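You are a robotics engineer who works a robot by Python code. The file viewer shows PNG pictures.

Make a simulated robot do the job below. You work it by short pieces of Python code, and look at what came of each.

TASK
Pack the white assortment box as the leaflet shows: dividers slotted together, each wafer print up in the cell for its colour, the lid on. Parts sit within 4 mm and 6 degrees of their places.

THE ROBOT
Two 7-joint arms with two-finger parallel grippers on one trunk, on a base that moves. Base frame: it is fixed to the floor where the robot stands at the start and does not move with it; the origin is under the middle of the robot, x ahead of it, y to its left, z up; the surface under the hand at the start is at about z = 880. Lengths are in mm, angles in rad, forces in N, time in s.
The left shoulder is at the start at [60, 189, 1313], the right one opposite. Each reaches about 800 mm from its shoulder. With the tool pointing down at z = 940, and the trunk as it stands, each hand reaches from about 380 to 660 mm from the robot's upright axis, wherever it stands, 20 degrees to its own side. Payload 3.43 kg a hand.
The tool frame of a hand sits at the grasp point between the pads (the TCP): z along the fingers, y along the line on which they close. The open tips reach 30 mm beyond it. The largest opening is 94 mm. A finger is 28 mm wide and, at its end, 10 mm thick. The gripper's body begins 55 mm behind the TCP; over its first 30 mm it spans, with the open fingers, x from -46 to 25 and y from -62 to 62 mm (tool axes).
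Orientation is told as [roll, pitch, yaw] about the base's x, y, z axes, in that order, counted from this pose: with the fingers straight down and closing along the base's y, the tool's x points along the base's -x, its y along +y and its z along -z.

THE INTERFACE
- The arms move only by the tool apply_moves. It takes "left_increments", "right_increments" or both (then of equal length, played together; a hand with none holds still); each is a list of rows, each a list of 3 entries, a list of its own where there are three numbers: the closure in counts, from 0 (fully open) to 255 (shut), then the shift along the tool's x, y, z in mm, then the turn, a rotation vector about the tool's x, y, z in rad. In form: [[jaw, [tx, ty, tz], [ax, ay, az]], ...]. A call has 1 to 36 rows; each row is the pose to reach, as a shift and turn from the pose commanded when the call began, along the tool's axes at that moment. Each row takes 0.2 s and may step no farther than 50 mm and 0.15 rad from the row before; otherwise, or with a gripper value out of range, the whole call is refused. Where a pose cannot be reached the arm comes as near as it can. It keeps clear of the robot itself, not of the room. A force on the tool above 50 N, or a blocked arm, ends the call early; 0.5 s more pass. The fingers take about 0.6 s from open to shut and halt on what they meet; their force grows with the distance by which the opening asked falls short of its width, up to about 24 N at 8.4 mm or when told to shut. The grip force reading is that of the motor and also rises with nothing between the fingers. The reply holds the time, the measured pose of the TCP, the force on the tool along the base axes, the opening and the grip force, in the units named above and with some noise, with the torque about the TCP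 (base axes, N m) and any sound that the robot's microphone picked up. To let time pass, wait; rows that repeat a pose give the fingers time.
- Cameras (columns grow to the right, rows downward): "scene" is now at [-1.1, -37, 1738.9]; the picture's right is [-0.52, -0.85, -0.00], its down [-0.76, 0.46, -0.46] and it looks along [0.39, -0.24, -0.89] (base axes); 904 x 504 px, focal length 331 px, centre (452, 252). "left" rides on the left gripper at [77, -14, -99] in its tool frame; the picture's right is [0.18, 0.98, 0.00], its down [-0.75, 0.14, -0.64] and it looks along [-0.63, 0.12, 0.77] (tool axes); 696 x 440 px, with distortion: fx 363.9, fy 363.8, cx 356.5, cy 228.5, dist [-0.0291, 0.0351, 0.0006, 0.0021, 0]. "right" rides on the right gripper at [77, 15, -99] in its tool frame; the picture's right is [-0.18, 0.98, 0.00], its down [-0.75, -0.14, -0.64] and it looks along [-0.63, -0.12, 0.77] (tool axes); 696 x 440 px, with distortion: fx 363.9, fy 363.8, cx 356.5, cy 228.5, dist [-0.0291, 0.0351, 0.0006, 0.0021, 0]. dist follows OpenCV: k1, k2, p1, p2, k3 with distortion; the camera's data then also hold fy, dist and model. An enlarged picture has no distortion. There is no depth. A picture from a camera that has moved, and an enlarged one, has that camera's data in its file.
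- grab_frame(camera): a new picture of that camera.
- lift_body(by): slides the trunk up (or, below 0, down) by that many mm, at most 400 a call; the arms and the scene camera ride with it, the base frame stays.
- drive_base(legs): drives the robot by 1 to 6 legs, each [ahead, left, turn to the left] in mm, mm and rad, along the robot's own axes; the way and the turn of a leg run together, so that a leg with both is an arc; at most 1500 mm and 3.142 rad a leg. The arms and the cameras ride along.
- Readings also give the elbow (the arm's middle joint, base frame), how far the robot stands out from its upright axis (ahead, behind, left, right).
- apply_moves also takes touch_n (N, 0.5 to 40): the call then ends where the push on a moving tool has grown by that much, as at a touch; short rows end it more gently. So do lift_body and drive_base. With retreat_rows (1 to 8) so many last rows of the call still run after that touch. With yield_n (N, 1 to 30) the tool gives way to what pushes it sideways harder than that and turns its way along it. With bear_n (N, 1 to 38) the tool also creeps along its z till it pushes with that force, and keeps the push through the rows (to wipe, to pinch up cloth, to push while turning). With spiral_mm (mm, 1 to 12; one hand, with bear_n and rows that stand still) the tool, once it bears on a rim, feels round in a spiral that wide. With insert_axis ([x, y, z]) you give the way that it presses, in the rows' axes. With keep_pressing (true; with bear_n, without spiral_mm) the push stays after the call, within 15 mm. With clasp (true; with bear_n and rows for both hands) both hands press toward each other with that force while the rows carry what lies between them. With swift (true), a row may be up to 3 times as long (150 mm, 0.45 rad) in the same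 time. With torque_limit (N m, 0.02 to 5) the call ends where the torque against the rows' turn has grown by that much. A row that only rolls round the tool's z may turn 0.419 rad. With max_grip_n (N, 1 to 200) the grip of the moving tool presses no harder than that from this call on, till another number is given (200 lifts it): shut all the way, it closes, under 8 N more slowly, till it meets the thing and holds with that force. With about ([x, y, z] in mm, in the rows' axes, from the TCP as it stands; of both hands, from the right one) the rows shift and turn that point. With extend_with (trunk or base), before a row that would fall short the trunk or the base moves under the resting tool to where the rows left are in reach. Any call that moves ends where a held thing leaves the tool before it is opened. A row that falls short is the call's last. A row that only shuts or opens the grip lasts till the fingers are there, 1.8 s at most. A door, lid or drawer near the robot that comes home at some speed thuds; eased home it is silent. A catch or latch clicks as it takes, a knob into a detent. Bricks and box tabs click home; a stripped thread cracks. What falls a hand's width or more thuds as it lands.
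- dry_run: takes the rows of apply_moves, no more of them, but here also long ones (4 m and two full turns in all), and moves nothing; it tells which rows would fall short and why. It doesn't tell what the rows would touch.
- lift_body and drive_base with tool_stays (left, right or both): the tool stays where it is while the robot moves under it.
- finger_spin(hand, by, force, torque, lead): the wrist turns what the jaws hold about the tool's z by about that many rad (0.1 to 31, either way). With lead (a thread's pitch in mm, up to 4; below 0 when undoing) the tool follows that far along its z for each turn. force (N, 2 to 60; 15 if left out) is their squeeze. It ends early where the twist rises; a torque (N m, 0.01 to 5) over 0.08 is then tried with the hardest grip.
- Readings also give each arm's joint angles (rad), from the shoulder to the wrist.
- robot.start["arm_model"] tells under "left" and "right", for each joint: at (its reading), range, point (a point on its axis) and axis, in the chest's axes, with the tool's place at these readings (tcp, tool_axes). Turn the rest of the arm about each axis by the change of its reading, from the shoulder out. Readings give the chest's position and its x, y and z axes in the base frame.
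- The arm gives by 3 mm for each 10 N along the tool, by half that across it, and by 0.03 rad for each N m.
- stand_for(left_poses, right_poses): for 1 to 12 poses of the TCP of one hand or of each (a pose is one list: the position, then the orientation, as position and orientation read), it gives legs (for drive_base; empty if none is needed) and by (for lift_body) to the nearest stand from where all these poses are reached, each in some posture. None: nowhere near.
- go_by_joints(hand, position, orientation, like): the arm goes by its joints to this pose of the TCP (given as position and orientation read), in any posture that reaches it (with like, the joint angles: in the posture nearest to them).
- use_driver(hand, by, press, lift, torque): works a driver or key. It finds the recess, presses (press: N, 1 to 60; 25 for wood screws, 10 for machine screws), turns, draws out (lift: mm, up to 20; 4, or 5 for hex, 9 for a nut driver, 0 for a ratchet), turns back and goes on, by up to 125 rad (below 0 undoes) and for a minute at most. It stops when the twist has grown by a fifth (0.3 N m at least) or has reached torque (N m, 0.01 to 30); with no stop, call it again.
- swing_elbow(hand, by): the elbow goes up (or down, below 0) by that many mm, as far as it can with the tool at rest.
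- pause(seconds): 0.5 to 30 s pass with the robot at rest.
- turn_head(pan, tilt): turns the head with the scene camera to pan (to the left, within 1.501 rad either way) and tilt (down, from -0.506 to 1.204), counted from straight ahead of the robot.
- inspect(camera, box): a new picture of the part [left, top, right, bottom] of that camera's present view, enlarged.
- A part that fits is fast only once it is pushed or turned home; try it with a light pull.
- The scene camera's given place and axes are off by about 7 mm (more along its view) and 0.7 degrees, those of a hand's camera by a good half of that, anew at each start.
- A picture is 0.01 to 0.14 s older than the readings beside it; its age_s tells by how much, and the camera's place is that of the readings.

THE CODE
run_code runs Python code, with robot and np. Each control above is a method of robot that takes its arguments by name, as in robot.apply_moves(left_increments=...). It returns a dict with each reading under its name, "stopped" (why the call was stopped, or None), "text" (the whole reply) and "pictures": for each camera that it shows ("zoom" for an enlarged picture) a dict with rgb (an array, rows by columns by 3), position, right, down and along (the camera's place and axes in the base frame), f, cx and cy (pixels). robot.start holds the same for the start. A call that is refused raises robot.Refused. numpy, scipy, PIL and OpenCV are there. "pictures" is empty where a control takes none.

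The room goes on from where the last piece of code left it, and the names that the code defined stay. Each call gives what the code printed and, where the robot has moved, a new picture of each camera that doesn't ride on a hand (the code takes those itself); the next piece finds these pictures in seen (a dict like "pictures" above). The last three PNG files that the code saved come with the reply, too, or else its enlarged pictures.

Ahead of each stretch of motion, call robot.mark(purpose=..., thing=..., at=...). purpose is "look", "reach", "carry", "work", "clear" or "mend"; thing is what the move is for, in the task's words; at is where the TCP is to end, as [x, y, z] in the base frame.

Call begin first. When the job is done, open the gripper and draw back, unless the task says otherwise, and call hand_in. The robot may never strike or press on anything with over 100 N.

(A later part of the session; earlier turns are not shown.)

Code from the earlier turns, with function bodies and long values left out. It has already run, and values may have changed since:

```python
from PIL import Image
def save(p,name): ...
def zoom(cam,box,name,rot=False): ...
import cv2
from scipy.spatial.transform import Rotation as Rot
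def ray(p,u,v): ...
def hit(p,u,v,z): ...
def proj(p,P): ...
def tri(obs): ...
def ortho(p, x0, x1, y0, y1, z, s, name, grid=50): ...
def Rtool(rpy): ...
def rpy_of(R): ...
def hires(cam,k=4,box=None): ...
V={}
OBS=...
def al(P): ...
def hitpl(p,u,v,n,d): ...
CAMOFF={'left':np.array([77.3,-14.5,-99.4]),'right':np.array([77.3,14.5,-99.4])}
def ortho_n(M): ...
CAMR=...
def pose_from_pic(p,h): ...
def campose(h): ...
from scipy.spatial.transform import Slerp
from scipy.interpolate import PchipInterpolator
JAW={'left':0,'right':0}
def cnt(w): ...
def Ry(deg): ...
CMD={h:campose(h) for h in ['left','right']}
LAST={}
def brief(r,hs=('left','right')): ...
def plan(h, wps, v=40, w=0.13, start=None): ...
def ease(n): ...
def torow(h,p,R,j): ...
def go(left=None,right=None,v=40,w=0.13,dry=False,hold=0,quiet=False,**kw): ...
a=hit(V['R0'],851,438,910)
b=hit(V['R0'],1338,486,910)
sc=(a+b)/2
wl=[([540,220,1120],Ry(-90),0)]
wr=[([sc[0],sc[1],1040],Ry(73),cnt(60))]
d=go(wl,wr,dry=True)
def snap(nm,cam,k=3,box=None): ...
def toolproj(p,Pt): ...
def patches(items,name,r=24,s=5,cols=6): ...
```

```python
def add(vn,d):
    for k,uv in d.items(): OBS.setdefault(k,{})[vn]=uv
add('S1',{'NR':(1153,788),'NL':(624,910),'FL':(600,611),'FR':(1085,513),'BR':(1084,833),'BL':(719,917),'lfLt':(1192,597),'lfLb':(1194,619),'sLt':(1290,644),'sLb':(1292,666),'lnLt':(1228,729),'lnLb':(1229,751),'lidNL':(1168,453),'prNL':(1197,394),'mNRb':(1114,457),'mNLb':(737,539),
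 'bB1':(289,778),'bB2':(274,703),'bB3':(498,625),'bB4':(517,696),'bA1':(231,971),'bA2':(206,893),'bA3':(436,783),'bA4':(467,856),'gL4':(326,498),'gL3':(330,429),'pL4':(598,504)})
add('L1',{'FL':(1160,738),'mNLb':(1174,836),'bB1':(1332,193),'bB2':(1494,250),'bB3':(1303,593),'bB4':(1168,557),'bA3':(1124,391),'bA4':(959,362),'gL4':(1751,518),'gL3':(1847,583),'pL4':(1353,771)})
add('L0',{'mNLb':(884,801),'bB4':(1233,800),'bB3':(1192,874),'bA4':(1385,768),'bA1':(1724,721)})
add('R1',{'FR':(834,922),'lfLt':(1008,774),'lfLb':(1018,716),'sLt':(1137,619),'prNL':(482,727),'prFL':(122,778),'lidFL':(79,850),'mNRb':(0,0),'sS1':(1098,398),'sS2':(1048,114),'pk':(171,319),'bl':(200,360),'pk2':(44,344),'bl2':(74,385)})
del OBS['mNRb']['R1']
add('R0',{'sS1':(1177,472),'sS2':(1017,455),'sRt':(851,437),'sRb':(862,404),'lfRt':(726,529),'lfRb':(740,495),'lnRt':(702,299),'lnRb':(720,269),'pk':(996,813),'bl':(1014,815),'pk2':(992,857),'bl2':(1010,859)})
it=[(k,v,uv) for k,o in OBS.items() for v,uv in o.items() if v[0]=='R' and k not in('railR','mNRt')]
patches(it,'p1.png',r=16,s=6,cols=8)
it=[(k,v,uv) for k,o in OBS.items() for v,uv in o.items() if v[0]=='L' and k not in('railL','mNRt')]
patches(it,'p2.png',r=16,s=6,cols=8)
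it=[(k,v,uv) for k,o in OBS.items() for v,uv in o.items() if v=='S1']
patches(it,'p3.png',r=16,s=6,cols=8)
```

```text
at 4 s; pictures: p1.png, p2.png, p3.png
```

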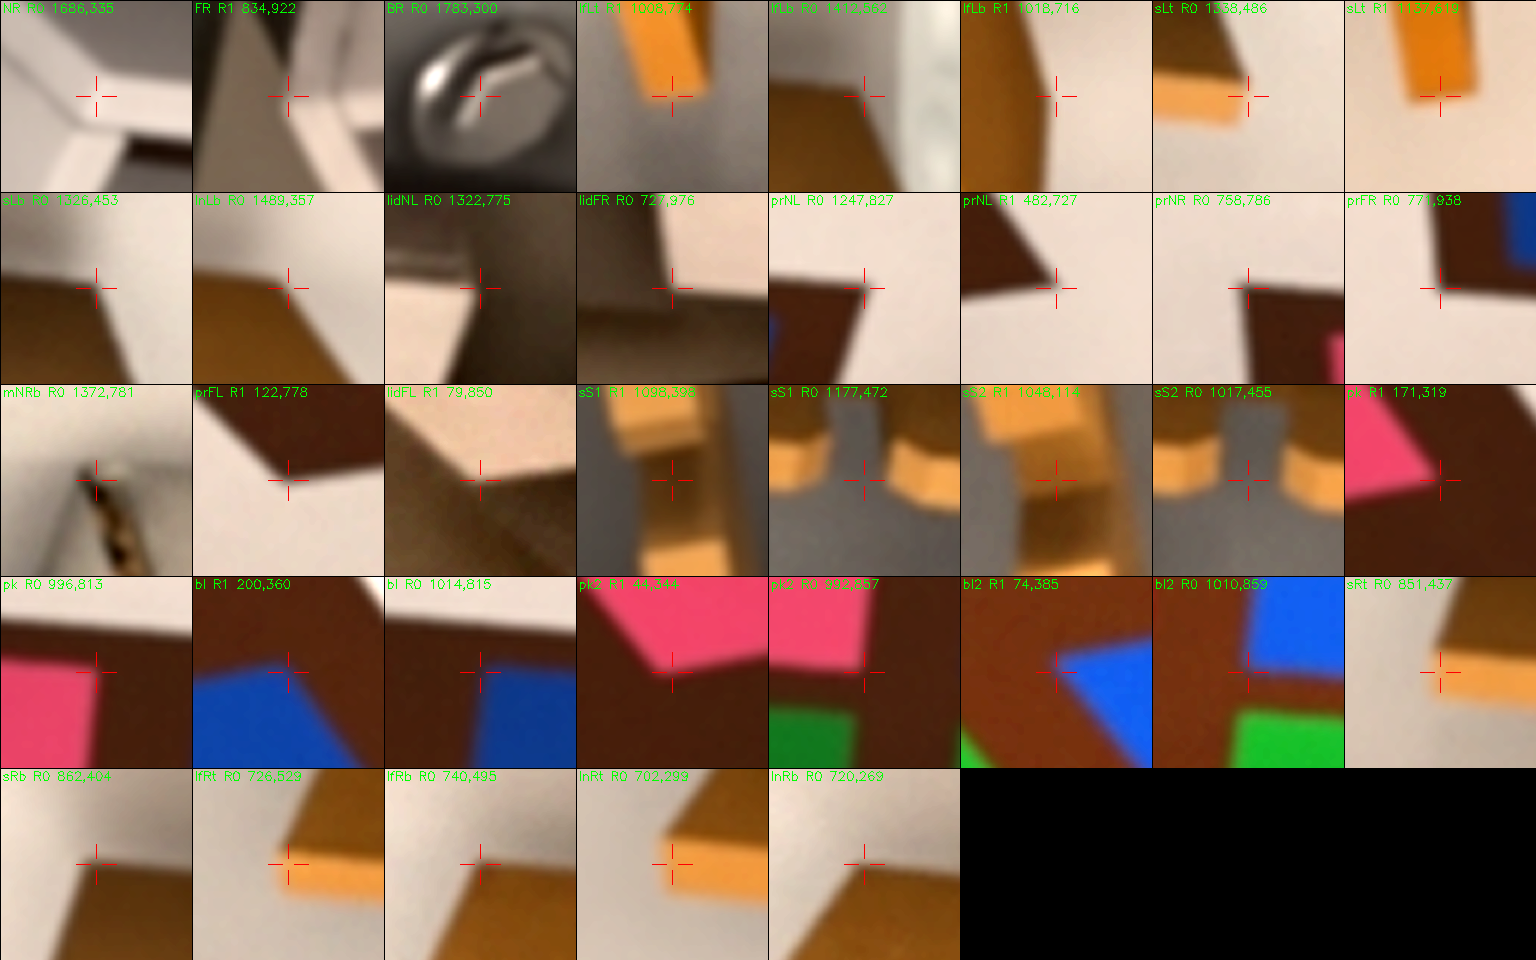

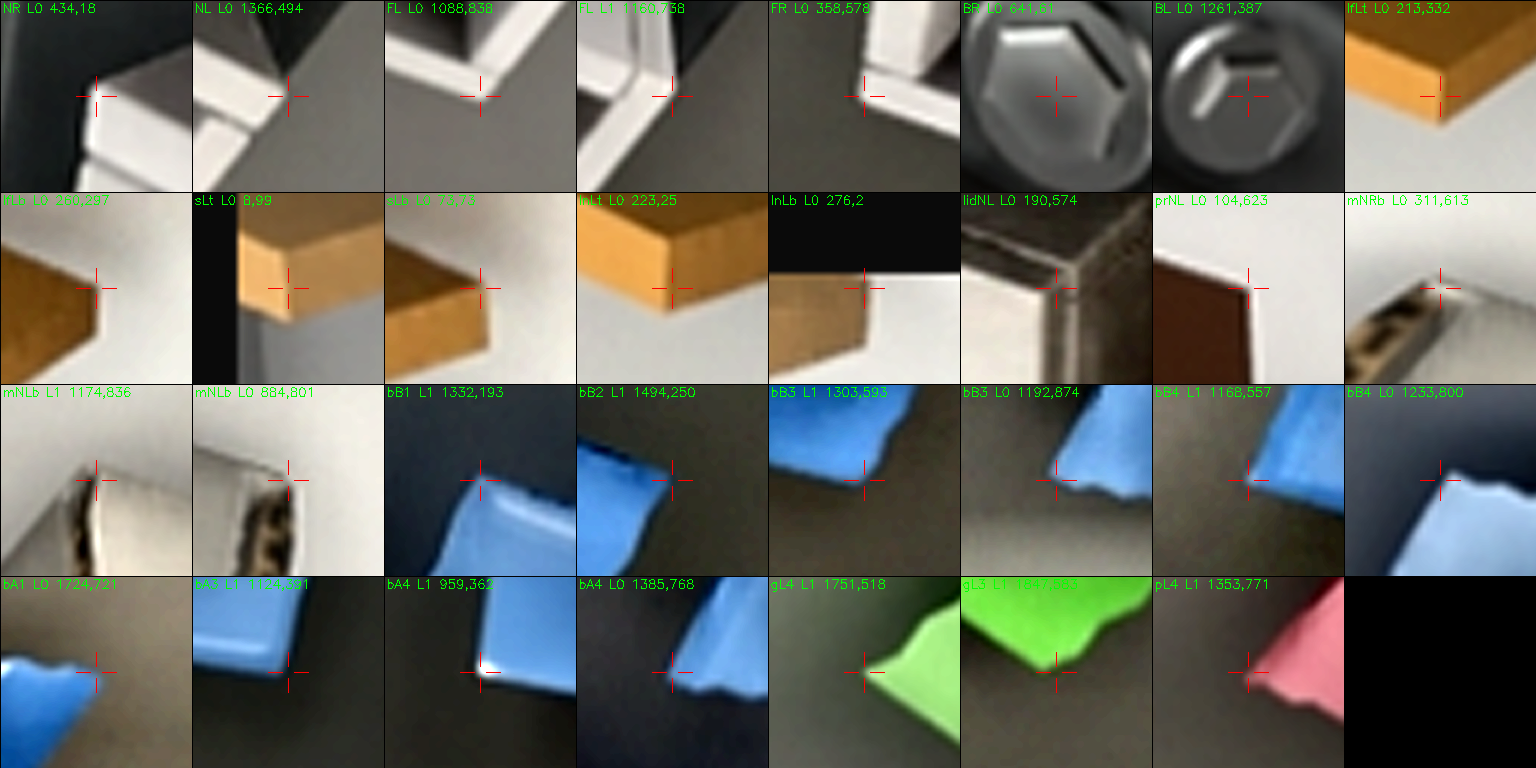

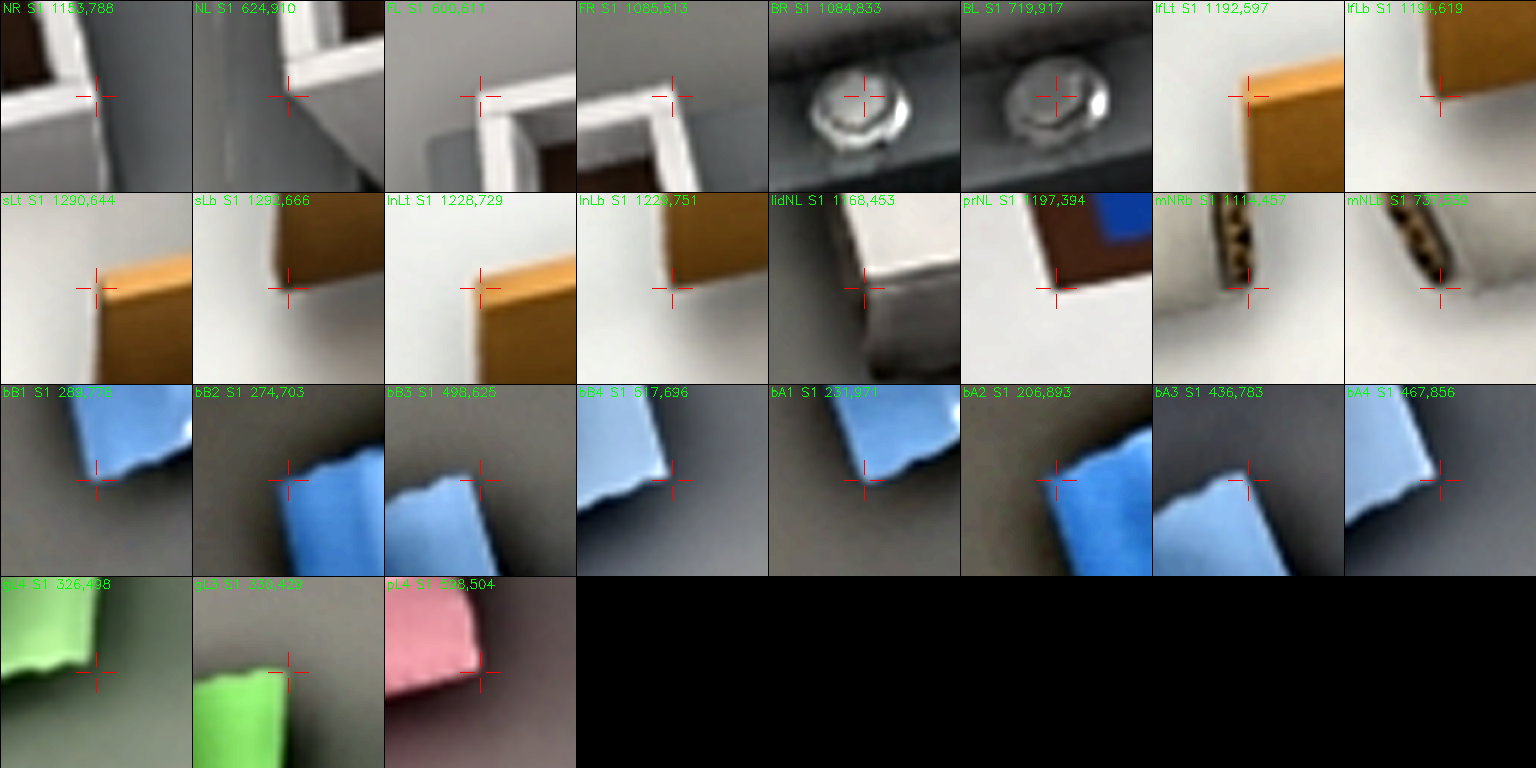

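```python
from scipy.optimize import least_squares
OBS['NR']['R0']=(1686,331);OBS['NR']['L0']=(433.3,16.8);OBS['FL']['L0']=(1088.5,839);OBS['BR']['R0']=(1788,302);OBS['BR']['L0']=(640.5,63);OBS['BL']['L0']=(1262,391);OBS['sS1']['R0']=(1176.3,471.7);OBS['sS2']['R0']=(1017.3,455);OBS['sS1']['R1']=(1098.5,399);OBS['sLt']['R0']=(1337,487)
OBS['sRt']['R0']=(850,437);OBS['lfRt']['R0']=(724.7,530);OBS['lnRt']['R0']=(700.7,299);OBS['sRb']['R0']=(860.7,403.3);OBS['lfLb']['R0']=(1411,561);OBS['lfLb']['R1']=(1017,716)
for k in ['railR','railL','mNRt']: OBS.pop(k,None)
PAR=dict(bx=481,by=-80,byaw=-17.2,bA=145,bB=95,bz=913, sx=366,sy=-388,syaw=-17,lfx=412,lfy=-402,lfyaw=-17,lnx=320,lny=-374,lnyaw=-17,dz=910,dh=25,sL=91,lL=141,sS=30,fx=13.7,fo=0.5,fz=30,
  ldx=600,ldy=-480,ldyaw=-17,ldz=902,ldA=150,ldB=100)
PRI={'fx':(13.7,.5),'fo':(.5,1),'fz':(30,.5)}
def fr(x,y,yaw,a,l,z):
    c,s=np.cos(np.radians(yaw)),np.sin(np.radians(yaw)); return np.array([x+c*a-s*l,y+s*a+c*l,z])
MOD={}
for k,(sa,sl) in dict(NR=(-1,-1),NL=(-1,1),FL=(1,1),FR=(1,-1)).items():
    MOD[k]=lambda q,sa=sa,sl=sl: fr(q['bx'],q['by'],q['byaw'],sa*q['bB'],sl*q['bA'],q['bz'])
    MOD['lid'+k]=lambda q,sa=sa,sl=sl: fr(q['ldx'],q['ldy'],q['ldyaw'],sa*q['ldB'],sl*q['ldA'],q['ldz'])
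for d,L in [('s','sL'),('lf','lL'),('ln','lL')]:
    for e,sl in [('L',1),('R',-1)]:
        MOD[d+e+'t']=lambda q,d=d,L=L,sl=sl: fr(q[d+'x'],q[d+'y'],q[d+'yaw'],0,sl*q[L],q['dz'])
        MOD[d+e+'b']=lambda q,d=d,L=L,sl=sl: fr(q[d+'x'],q[d+'y'],q[d+'yaw'],-1.5,sl*q[L],q['dz']-q['dh'])
MOD['sS1']=lambda q: fr(q['sx'],q['sy'],q['syaw'],0,q['sS'],q['dz']);MOD['sS2']=lambda q: fr(q['sx'],q['sy'],q['syaw'],0,-q['sS'],q['dz'])
ZTIE={k:'ldz' for k in ['prNL','prNR','prFR','prFL','pk','bl','pk2','bl2']}
FING=[('L0',1,-1,(710,375.5)),('L0',1,1,(1451.5,507)),('L0',-1,-1,(713,561)),('L0',-1,1,(1375,666)),('R0',1,-1,(682,508.5)),('R0',1,1,(1423,385.5)),('R0',-1,-1,(756,666)),('R0',-1,1,(1418,569)),('R1',1,-1,(805,488)),('R1',1,1,(1282.5,408)),('R1',-1,-1,(867.5,650))]
def camera(vn,mount,dv):
    p=V[vn]; c=p['cam']; m=mount[c]
    if c=='scene':
        Rc=ortho_n(np.c_[p['right'],p['down'],p['along']]); pos=p['position']+Rc@m[:3]+dv[:3]; Rc=Rot.from_rotvec(dv[3:]).as_matrix()@Rc@Rot.from_rotvec(m[3:]).as_matrix(); tp=tR=None
    else:
        if 'aR' not in p: p['aR']=ortho_n(p['tR']+p['rR']); p['ap']=(p['tp']+p['rp'])/2
        tp=p['ap']+dv[:3]; tR=Rot.from_rotvec(dv[3:]).as_matrix()@p['aR']
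        pos=tp+tR@(CAMOFF[c]+m[:3]); Rc=tR@Rot.from_rotvec(m[3:]).as_matrix()@CAMR[c]
    return dict(position=pos,right=Rc[:,0],down=Rc[:,1],along=Rc[:,2],f=p['f'],cx=p['cx']-.5,cy=p['cy']-.5,rgb=p['rgb'],tp=tp,tR=tR,cam=c)
C={};PT={};MOUNT={c:np.zeros(6) for c in ['left','right','scene']};DV={};EXTRA=[]
def ba(verbose=True):
    views=sorted({v for o in OBS.values() for v in o}); pk=list(PAR)
    free=[k for k,o in OBS.items() if k not in MOD and (k in ZTIE or (len(o)>1 and not all(v[0]=='S' for v in o)))]
    for k in free:
        if k not in PT: v,uv=list(OBS[k].items())[0]; PT[k]=hit(V[v],*uv,895)
    cs=['left','right','scene']
    x0=np.concatenate([[PAR[k] for k in pk]]+[MOUNT[c] for c in cs]+[DV.get(v,np.zeros(6)) for v in views]+[PT[k] for k in free])
    def un(x):
        i=len(pk);q=dict(zip(pk,x[:i]));m={c:x[i+6*j:i+6*j+6] for j,c in enumerate(cs)};i+=18
        dv={v:x[i+6*j:i+6*j+6] for j,v in enumerate(views)};i+=6*len(views)
        pt={k:x[i+3*j:i+3*j+3] for j,k in enumerate(free)}
        for k in OBS:
            if k in MOD: pt[k]=MOD[k](q)
        return q,m,dv,pt
    def res(x,lab=None):
        q,m,dv,pt=un(x);cam={v:camera(v,m,dv[v]) for v in views};r=[]
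        def A(n,e):
            r.append(np.atleast_1d(e))
            if lab is not None: lab.append((n,np.atleast_1d(e)))
        for k,X in pt.items():
            for v,uv in OBS[k].items(): A((k,v),(proj(cam[v],X)-uv)/(2.5 if k[0] in 'mB' or k[:3]=='lid' else 1.2))
            if k in ZTIE: A((k,'z'),(X[2]-q[ZTIE[k]])/.2)
        for v,sx,sy,uv in FING:
            c=cam[v];A(('f',v,sx,sy),(proj(c,c['tp']+c['tR']@[sx*q['fx'],sy*(V[v]['w']/2+q['fo']),q['fz']])-uv)/1.5)
        for k,(mu,sd) in PRI.items(): A(k,(q[k]-mu)/sd)
        for c in cs: A(c,m[c]/(np.array([5,5,7,.01,.01,.01]) if c=='scene' else np.array([2.5]*3+[.005]*3)))
        for v in views: A(v,dv[v]/V[v].get('sig',np.array([.6]*3+[.0015]*3)))
        for f in EXTRA: f(q,cam,A)
        return np.concatenate(r)
    s=least_squares(res,x0,x_scale='jac',max_nfev=30); q,m,dv,pt=un(s.x)
    sd=np.sqrt(np.diag(np.linalg.pinv(s.jac.T@s.jac)))
    PAR.update(q);MOUNT.update(m);DV.update(dv);PT.update(pt)
    for v in views: C[v]=camera(v,m,dv[v])
    lab=[];res(s.x,lab)
    print('chi2',round(2*s.cost,1),'dof',len(s.fun)-len(x0)); print('out',[(n,e.round(1).tolist()) for n,e in lab if abs(e).max()>2.2])
    if verbose:
        print(', '.join(f'{k}={q[k]:.2f}±{sd[i]:.2f}' for i,k in enumerate(pk)))
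        for c in cs: print(c,m[c][:3].round(2),np.degrees(m[c][3:]).round(2))
        for v in views: print(v,dv[v][:3].round(2),np.degrees(dv[v][3:]).round(2), '' if v[0]=='S' else ('rd-cam',(V[v]['rp']-V[v]['tp']).round(1)))
ba()
print({k:PT[k].round(1).tolist() for k in PT if k not in MOD})
```

```text
chi2 3635.5 dof 160
out [(('bB1', 'S1'), [0.5, -3.2]), (('bB3', 'L1'), [-3.0, -4.2]), (('bB3', 'L0'), [-6.1, 5.7]), (('bB4', 'L1'), [-3.6, -5.1]), (('bB4', 'L0'), [-5.2, 6.7]), (('bA1', 'S1'), [2.7, 8.8]), (('bA1', 'L0'), [-2.6, 6.6]), (('bA3', 'S1'), [0.5, -4.2]), (('bA4', 'S1'), [-7.5, -20.1]), (('bA4', 'L1'), [13.1, 16.4]), (('bA4', 'L0'), [26.1, -33.7]), (('gL3', 'S1'), [1.2, 2.7]), (('NR', 'S0'), [0.9, 2.2]), (('NR', 'S1'), [1.8, 2.7]), (('NL', 'L0'), [-2.0, 5.5]), (('NL', 'S1'), [2.1, 4.2]), (('FL', 'L0'), [-3.9, 3.8]), (('FL', 'S1'), [-0.5, 3.3]), (('FL', 'L1'), [-4.7, -6.6]), (('FR', 'L0'), [-3.5, 1.4]), (('f', 'L0', 1, 1), [-0.5, 2.7]), ('left', [-0.4, -1.3, 1.5, -1.3, 0.3, -4.1]), ('L0', [-6.0, 4.6, 3.5, -0.8, -1.6, 2.9]), ('L1', [5.6, -4.8, -4.9, 1.7, -0.9, 1.2])]
bx=478.98±0.52, by=-74.58±0.52, byaw=-16.41±0.09, bA=143.94±0.31, bB=95.05±0.23, bz=914.97±0.92, sx=364.53±0.53, sy=-387.50±0.56, syaw=-16.94±0.14, lfx=408.02±0.58, lfy=-399.91±0.65, lfyaw=-16.83±0.13, lnx=321.32±0.55, lny=-374.41±0.60, lnyaw=-16.73±0.11, dz=908.55±0.91, dh=24.64±0.28, sL=90.68±0.25, lL=139.12±0.30, sS=29.60±0.17, fx=13.61±0.10, fo=0.87±0.26, fz=29.75±0.48, ldx=604.14±1.29, ldy=-478.31±1.17, ldyaw=-17.35±0.24, ldz=897.15±1.13, ldA=146.92±0.83, ldB=98.97±0.72
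left [-0.89 -3.18  3.87] [-0.36  0.08 -1.16]
right [0.09 1.26 3.42] [ 0.04  0.13 -0.33]
scene [ 6.47 -5.68 -8.39] [-0.32 -0.16 -0.59]
L0 [-3.62  2.78  2.08] [-0.06 -0.13  0.25] ('rd-cam', array([ 0. , -1.2, -0.2]))
L1 [ 3.37 -2.86 -2.93] [ 0.14 -0.08  0.11] ('rd-cam', array([ 1.3, -0. ,  0.9]))
R0 [-0.56 -0.19  0.49] [0.   0.02 0.14] ('rd-cam', array([ 0.3,  1.8, -0.3]))
R1 [0.82 0.37 0.26] [-0.   -0.05 -0.07] ('rd-cam', array([ 0.6, -1.1, -0.7]))
S0 [-0.22  0.04 -0.04] [-0.06  0.03  0.13] 
S1 [ 0.21 -0.14  0.13] [ 0.06 -0.02 -0.11] 
{'BR': [352.4, -142.9, 894.7], 'BL': [404.9, 49.3, 903.4], 'prNL': [583.7, -346.4, 897.2], 'prNR': [512.9, -576.9, 897.2], 'prFR': [626.0, -611.6, 897.2], 'mNRb': [580.2, -282.3, 878.7], 'mNLb': [644.3, -51.8, 879.0], 'bB1': [611.3, 224.3, 902.0], 'bB2': [661.4, 219.1, 901.6], 'bB3': [650.1, 94.4, 893.6], 'bB4': [599.1, 99.2, 893.1], 'bA1': [512.5, 287.9, 891.9], 'bA3': [570.5, 155.5, 896.4], 'bA4': [525.6, 153.4, 907.0], 'gL4': [789.1, 153.5, 895.5], 'gL3': [839.6, 136.0, 894.3], 'pL4': [703.3, 11.2, 891.7], 'prFL': [698.4, -382.0, 897.2], 'pk': [551.2, -467.9, 897.2], 'bl': [554.1, -458.8, 897.2], 'pk2': [582.3, -477.5, 897.1], 'bl2': [585.8, -468.3, 897.2]}
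at 4 s; pictures: none, as the robot has not moved
```

```python
OBS['bA3']['L0']=OBS['bA4'].pop('L0')
ba()
print({k:PT[k].round(1).tolist() for k in PT if k not in MOD})
def B(a,l,z): return fr(PAR['bx'],PAR['by'],PAR['byaw'],a,l,z)
def toB(P):
    c,s=np.cos(np.radians(PAR['byaw'])),np.sin(np.radians(PAR['byaw']));d=np.asarray(P)-[PAR['bx'],PAR['by'],0]
    return np.array([c*d[0]+s*d[1],-s*d[0]+c*d[1],d[2]])
patches([('far','L0',(776,685)),('r1','L0',(448,245)),('r2','L0',(421,410)),('l1','L0',(1238,598)),('l2','L0',(1155,705)),('near','L0',(958,297)),('far','L1',(985,910)),('far','S1',(855,585))],'p.png',r=40,s=5,cols=4)
```

```text
chi2 67.0 dof 160
out []
bx=478.00±0.52, by=-78.31±0.51, byaw=-16.80±0.09, bA=142.48±0.31, bB=93.58±0.23, bz=916.01±0.92, sx=363.21±0.53, sy=-388.32±0.56, syaw=-16.96±0.14, lfx=406.33±0.58, lfy=-401.17±0.65, lfyaw=-16.88±0.13, lnx=320.46±0.55, lny=-375.04±0.59, lnyaw=-16.90±0.11, dz=909.76±0.91, dh=24.44±0.28, sL=90.13±0.25, lL=138.41±0.30, sS=29.39±0.17, fx=13.63±0.10, fo=0.96±0.26, fz=29.74±0.48, ldx=598.96±1.27, ldy=-478.96±1.16, ldyaw=-17.43±0.24, ldz=900.22±1.12, ldA=145.68±0.82, ldB=97.84±0.71
left [-0.14 -2.1   3.53] [-0.22 -0.08 -0.52]
right [-0.09  1.58  3.14] [ 0.1   0.24 -0.23]
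scene [ 5.08 -0.94 -1.04] [-0.01  0.04 -0.49]
L0 [ 0.02  0.38 -0.17] [0.   0.01 0.04] ('rd-cam', array([ 0. , -1.2, -0.2]))
L1 [ 0.35 -0.29  0.28] [-0.03 -0.04  0.  ] ('rd-cam', array([ 1.3, -0. ,  0.9]))
R0 [-0.24 -0.38  0.01] [-0.02  0.01  0.04] ('rd-cam', array([ 0.3,  1.8, -0.3]))
R1 [-0.1   0.37 -0.14] [-0.01  0.01 -0.03] ('rd-cam', array([ 0.6, -1.1, -0.7]))
S0 [ 0.11 -0.03 -0.11] [ 0.02 -0.01 -0.03] 
S1 [-0.14 -0.04  0.13] [-0.02  0.01  0.03] 
{'BR': [352.8, -144.9, 895.4], 'BL': [409.4, 46.1, 897.8], 'prNL': [578.9, -348.4, 900.2], 'prNR': [508.7, -576.2, 900.2], 'prFR': [620.8, -611.2, 900.2], 'mNRb': [575.5, -284.7, 882.4], 'mNLb': [639.8, -57.0, 881.3], 'bB1': [611.7, 221.7, 892.8], 'bB2': [663.5, 215.8, 892.3], 'bB3': [649.1, 88.8, 891.8], 'bB4': [597.5, 94.2, 891.8], 'bA1': [516.4, 281.2, 890.2], 'bA3': [567.8, 152.2, 891.3], 'bA4': [515.4, 151.7, 891.9], 'gL4': [790.1, 148.6, 891.3], 'gL3': [839.6, 131.1, 891.8], 'pL4': [699.2, 6.9, 892.0], 'prFL': [691.9, -383.7, 900.2], 'pk': [547.0, -468.3, 900.2], 'bl': [549.9, -459.3, 900.2], 'pk2': [577.7, -477.8, 900.2], 'bl2': [581.1, -468.7, 900.2]}
at 4 s; pictures: p.png
```

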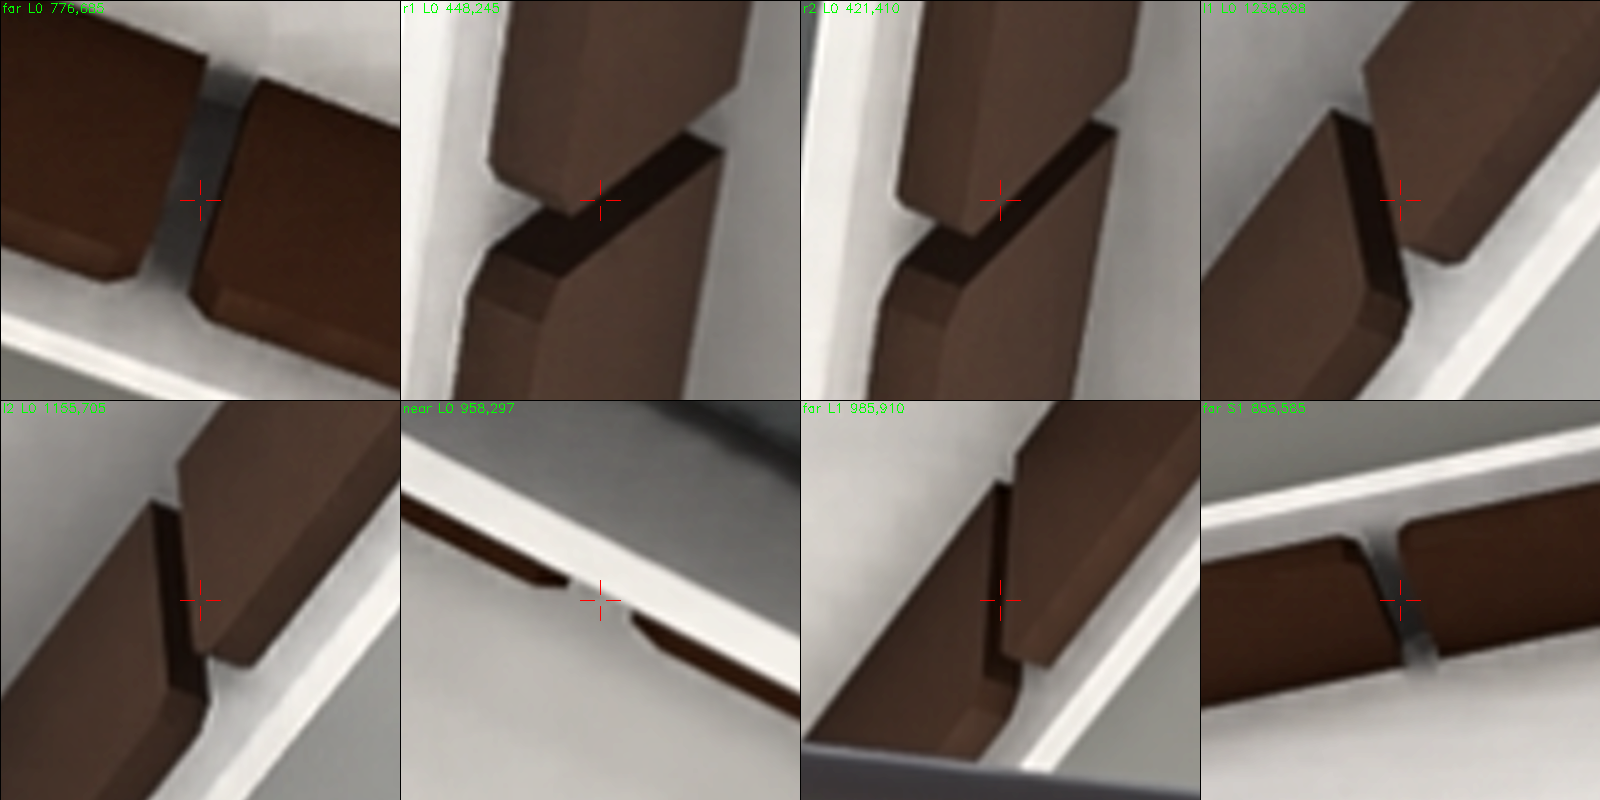

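```python
CMD['right']=(C['R1']['tp'].copy(),CMD['right'][1]); CMD['left']=(C['L1']['tp'].copy(),CMD['left'][1])
g=np.array([PAR['sx'],PAR['sy'],924.]); yw=PAR['syaw']+90
robot.mark(purpose='reach',thing='short divider',at=g.tolist())
r=go(right=[(g+[0,0,35],Ry(yw),cnt(26)),(g,Ry(yw),cnt(24),20)])
snap('R2','right');
```

```text
t 5.5 stopped: None
  right [364.2, -390.0, 922.7] [6.000e-02 1.100e-01 7.299e+01] F [0.1, -0.7, 0.1] M [0.01, 0.03, -0.02] w 25.9 0.0
   right joints allow a turn about the tool's z of [4.887, -1.047]
   robot x, y, heading [-2.3, 4.1, -0.001]
   chest position [2.7, -0.8, 1312.1]
  cam-pose right [ 363.46 -389.58  923.19] [ 6.000e-02 -8.000e-02  7.311e+01] cmd [ 363.21 -388.32  924.  ]
at 6 s; pictures: scene
```

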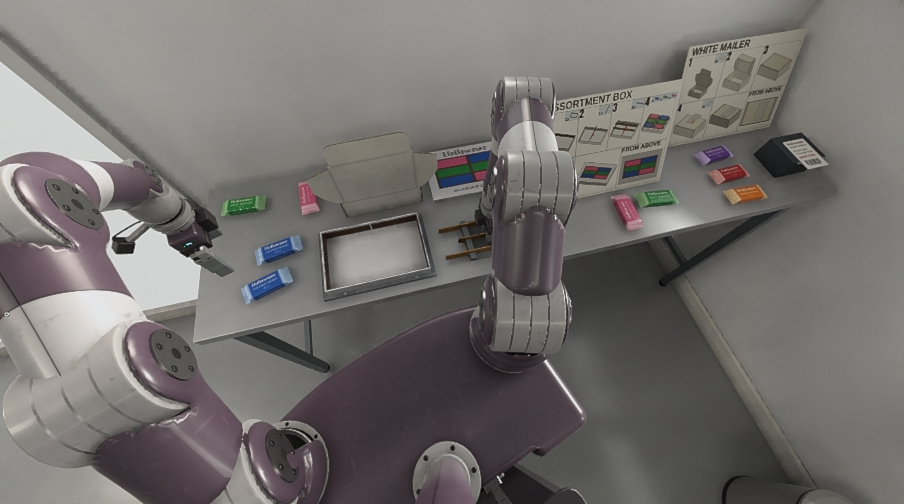

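View /workdir/runs/start0/R2.png

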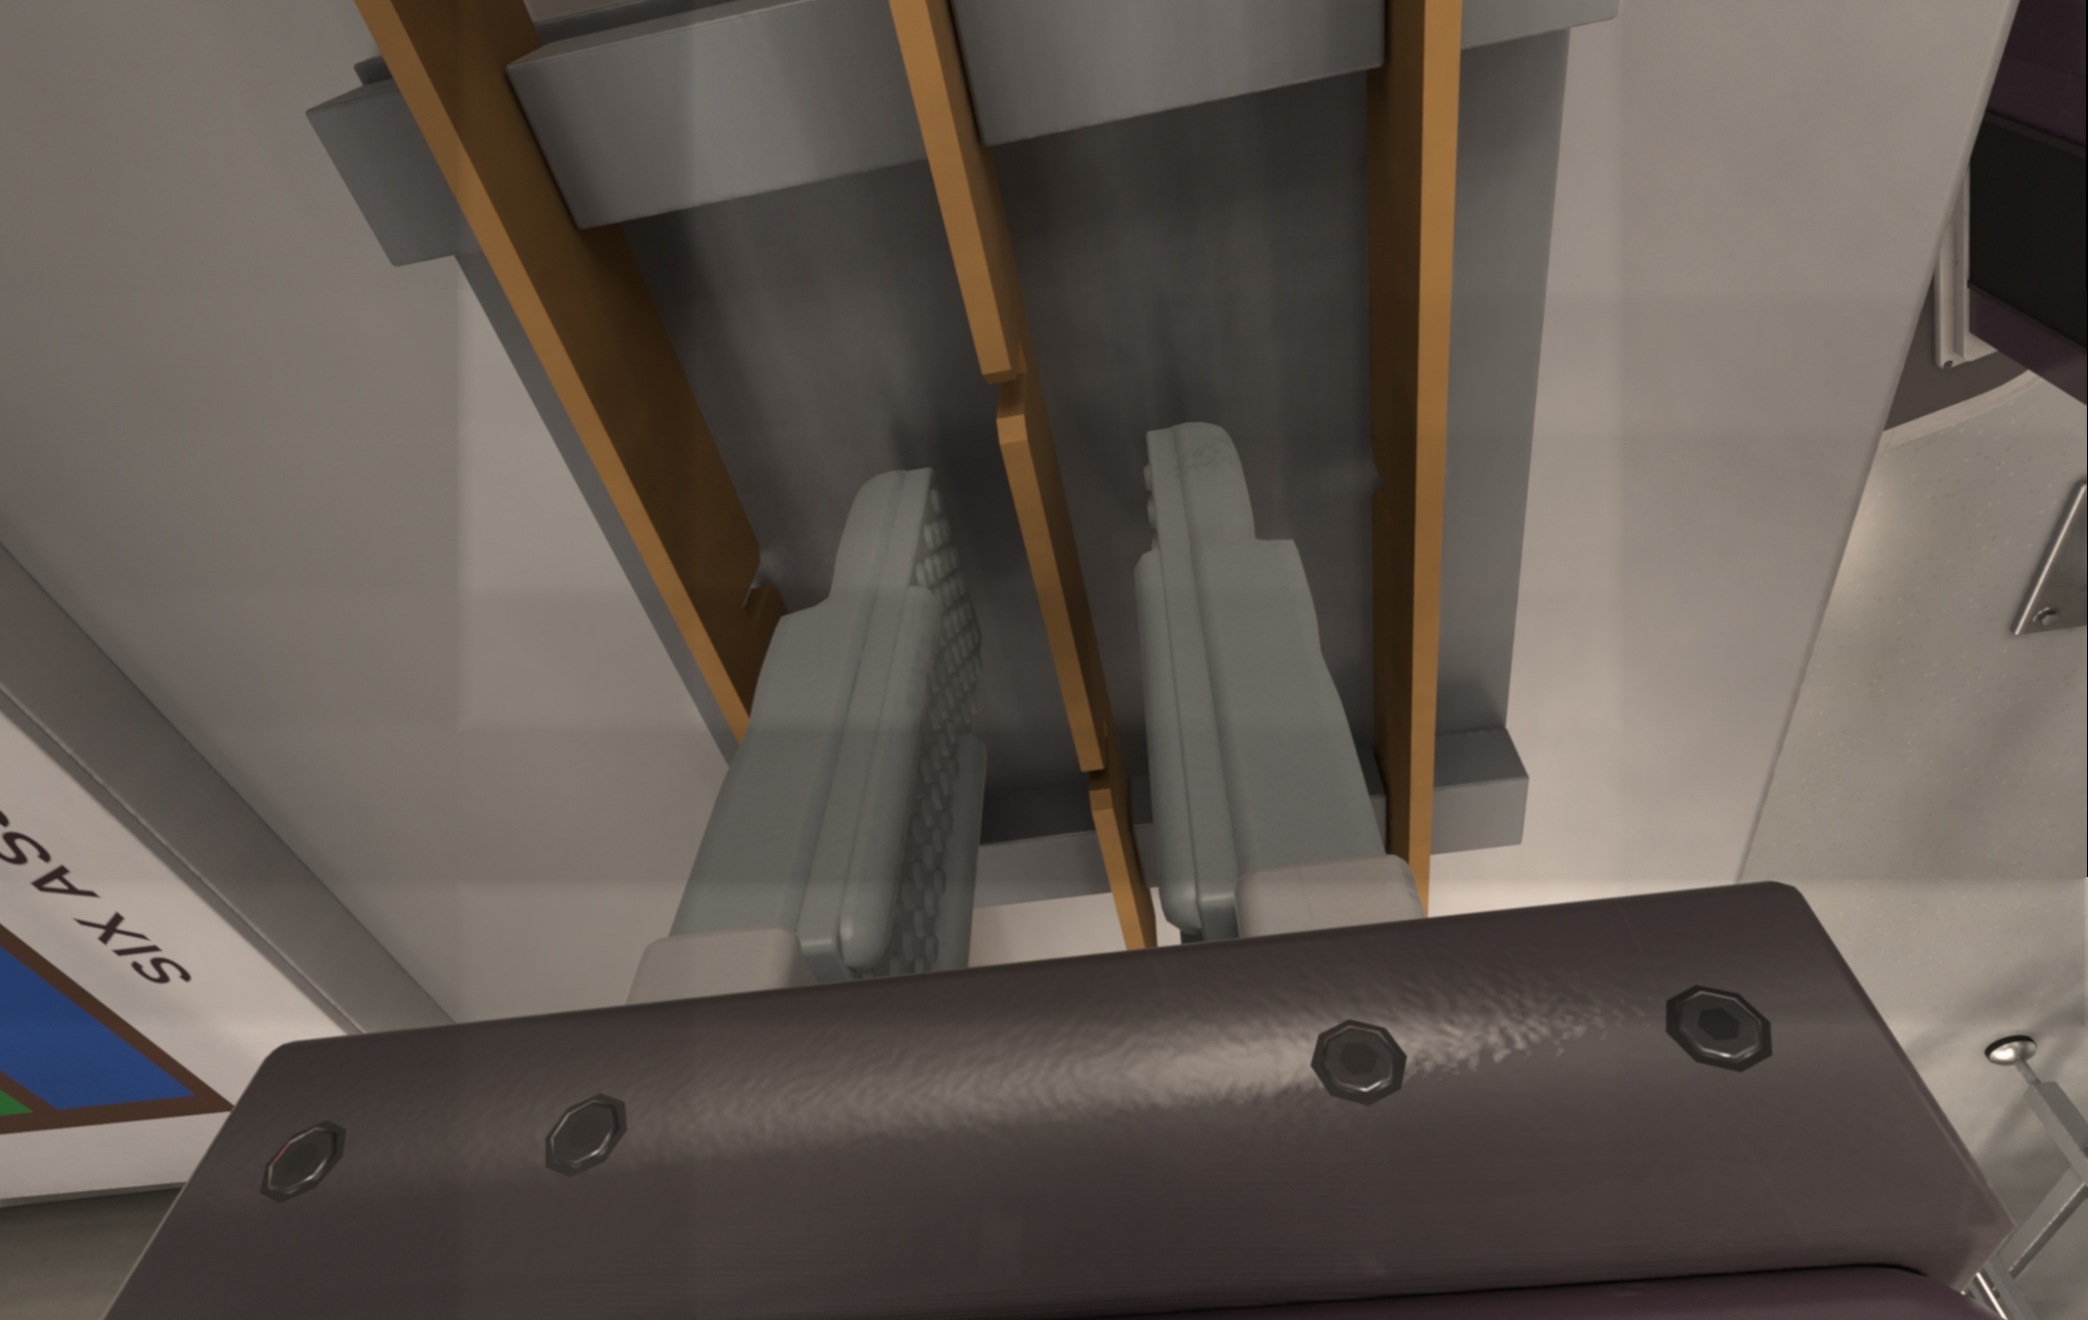

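```python
PAR['sC']=4.0
for k,(a,b) in dict(sS1o=(1,1),sS1i=(1,-1),sS2o=(-1,-1),sS2i=(-1,1)).items():
    MOD[k]=lambda q,a=a,b=b: fr(q['sx'],q['sy'],q['syaw'],0,a*q['sS']+b*q['sC'],q['dz'])
add('R2',{'sS2o':(995,374),'sS2i':(1014,442),'sS1i':(1093,769.5),'sS1o':(1103,808),'rk1':(394,266),'rk2':(580,229),'rk3':(306,111),'rk4':(1529,776),'rk5':(1522,843),'bl3':(197,1096)})
add('R1',{'rk1':(696,44),'rk2':(805,20),'bl3':(455,712)});add('R0',{'rk1':(951,575),'rk3':(912,571),'rk4':(1272,290),'rk5':(1316,295),'bl3':(1233,832)})
FING+= [('R2',1,-1,(933,467)),('R2',1,1,(1146,433))]
LINES=[('R2','sLt','sRt',[(907,2),(1136.5,946)]),('R2','lfLt','lfRt',[(373,2),(742,725)]),('R2','lnLt','lnRt',[(1443,2),(1420,850)]),('R1','sLt','sRt',[(1026,2)]),('R1','lfLt','lfRt',[(770,2)]),('R1','lnLt','lnRt',[(1283,2),(1302,400)])]
def linefun(q,cam,A):
    for v,k1,k2,uvs in LINES:
        P,Q=MOD[k1](q),MOD[k2](q);c=cam[v]
        n=np.cross(P-c['position'],Q-c['position']);n/=np.linalg.norm(n)
        A(('line',v,k1),np.array([ray(c,*uv)[1]@n*c['f']/1.2 for uv in uvs]))
EXTRA[:]=[linefun]
it=[(k,v,uv) for k,o in OBS.items() for v,uv in o.items() if v=='R2' or k[:2]=='rk' or k=='bl3']+[('f',f[0],f[3]) for f in FING[-2:]]+[('l',l[0],uv) for l in LINES for uv in l[3]]
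patches(it,'p1.png',r=24,s=4,cols=8)
ba()
c=C['R2'];print('in hand',c['tR'].T@(np.array([PAR['sx'],PAR['sy'],PAR['dz']])-c['tp']),c['tp'],np.degrees(rpy_of(c['tR'])))
```

```text
chi2 89.0 dof 191
out [(('sS2', 'R1'), [-0.9, 2.5])]
bx=478.19±0.47, by=-78.34±0.48, byaw=-16.76±0.09, bA=142.38±0.27, bB=93.55±0.20, bz=916.11±0.79, sx=363.79±0.40, sy=-388.20±0.42, syaw=-16.76±0.11, lfx=406.77±0.43, lfy=-401.01±0.48, lfyaw=-16.83±0.10, lnx=320.99±0.40, lny=-374.95±0.45, lnyaw=-16.84±0.09, dz=909.84±0.75, dh=24.36±0.27, sL=90.03±0.23, lL=138.28±0.26, sS=29.26±0.11, fx=13.59±0.08, fo=0.86±0.16, fz=29.71±0.48, ldx=599.46±1.17, ldy=-478.71±1.01, ldyaw=-17.37±0.24, ldz=900.47±0.97, ldA=145.64±0.79, ldB=97.92±0.67, sC=3.97±0.08
left [-0.26 -2.09  3.79] [-0.22 -0.1  -0.54]
right [-0.1   1.61  3.52] [ 0.14  0.18 -0.24]
scene [ 5.07 -0.67 -0.41] [ 0.02  0.03 -0.52]
L0 [ 0.04  0.31 -0.12] [-0.01  0.01  0.05] ('rd-cam', array([ 0. , -1.2, -0.2]))
L1 [ 0.36 -0.28  0.32] [-0.04 -0.05  0.  ] ('rd-cam', array([ 1.3, -0. ,  0.9]))
R0 [ 0.03 -0.18 -0.  ] [-0.01  0.01  0.07] ('rd-cam', array([ 0.3,  1.8, -0.3]))
R1 [0.25 0.23 0.08] [-0.04  0.01  0.02] ('rd-cam', array([ 0.6, -1.1, -0.7]))
R2 [-0.65 -0.01 -0.28] [ 0.03 -0.03 -0.07] ('rd-cam', array([ 0.7, -0.4, -0.5]))
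S0 [ 0.1  -0.03 -0.11] [ 0.02 -0.01 -0.02] 
S1 [-0.13 -0.04  0.12] [-0.02  0.01  0.03] 
in hand [-1.69976813 -0.13386331 12.82216377] [ 363.17690529 -389.79665082  922.66282106] [ 4.48467558e-02 -2.33141179e-02  7.29850570e+01]
at 6 s; pictures: p1.png
```

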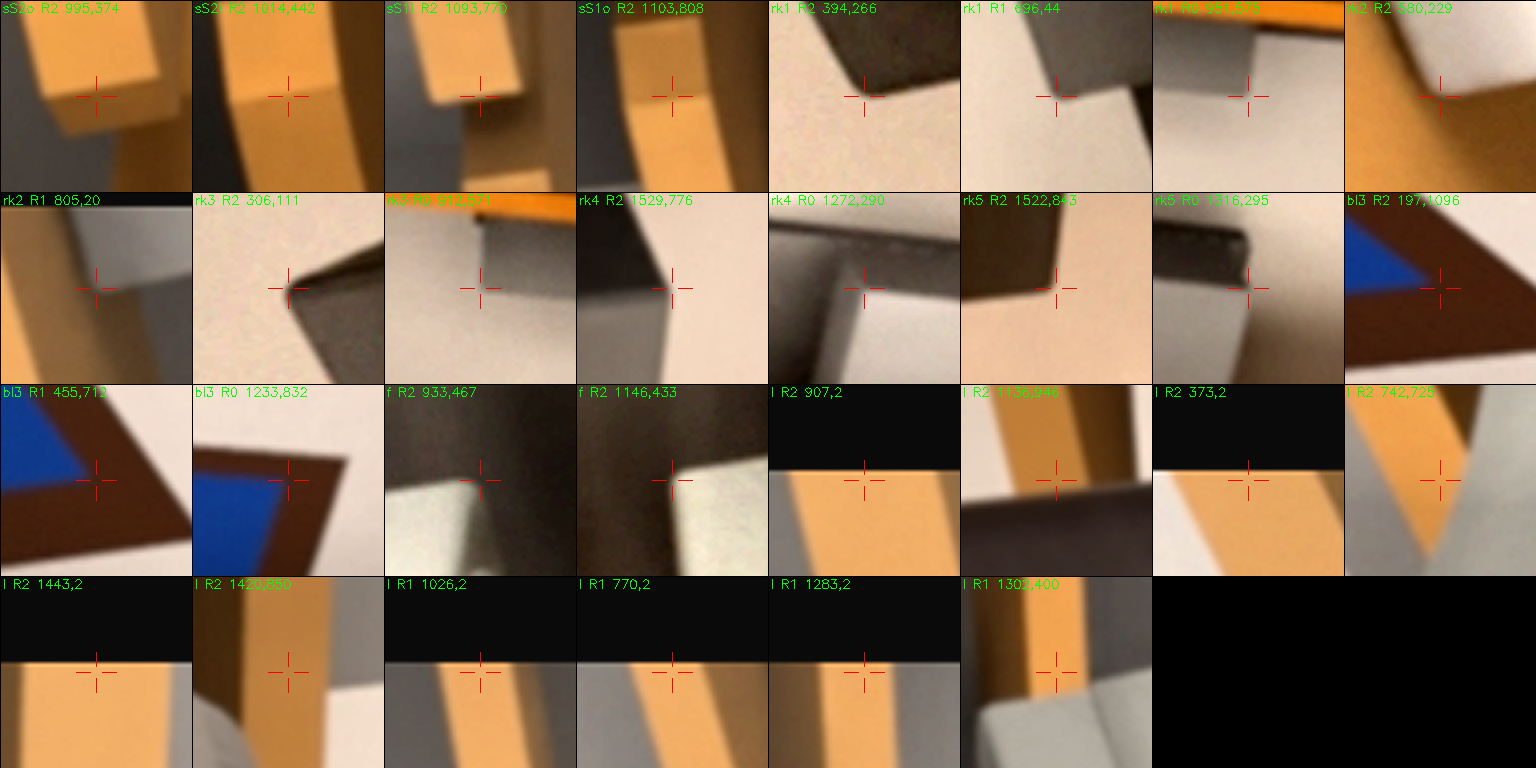

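```python
def grip(h,j,**kw):
    r=robot.apply_moves(**{h+'_increments':[[j,[0,0,0],[0,0,0]]]},**kw); JAW[h]=j; LAST.clear();LAST.update(r); brief(r,(h,)); return r
CMD['right']=(C['R2']['tp'].copy(),CMD['right'][1])
r=grip('right',255)
p=CMD['right'][0]; tgt=B(-1.7,0,961)
if r['stopped'] is None:
    robot.mark(purpose='carry',thing='short divider',at=B(-1.7,0,921).tolist())
    r=go(right=[(p+[0,0,20],CMD['right'][1],255,15),(p+[0,0,48],CMD['right'][1],255,25),(B(-1.7,-15,985),Ry(PAR['byaw']+3),255),(tgt,Ry(PAR['byaw']),255,15)])
    snap('R3','right');snap('L3','left',4,[180,200,480,330]);snap('S3','scene',5,[300,190,481,310])
```

```text
t 6.1 stopped: None
  right [364.3, -390.0, 922.8] [ 0.11  0.11 72.99] F [0.6, 0.1, -0.5] M [0.02, -0.06, 0.0] w 2.5 24.2
   left_mean force [0.32, 0.32, 0.34]
   right_mean force [-0.26, 0.03, -0.11]
   right joints allow a turn about the tool's z of [4.887, -1.047]
   robot x, y, heading [-2.3, 4.1, -0.001]
   chest position [2.7, -0.8, 1312.1]
t 10.7 stopped: None
  right [475.6, -75.4, 961.7] [  0.    0.  -16.5] F [0.0, -0.7, -0.2] M [-0.01, 0.0, 0.02] w 2.5 23.9
   right joints allow a turn about the tool's z of [2.443, -3.491]
   robot x, y, heading [-2.3, 4.1, -0.001]
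   chest position [3.4, 0.4, 1313.0]
  cam-pose right [475.13 -75.99 961.1 ] [ -0.13   0.1  -16.55] cmd [476.56 -77.85 961.  ]
at 11 s; pictures: scene, L3.png, S3.png
```

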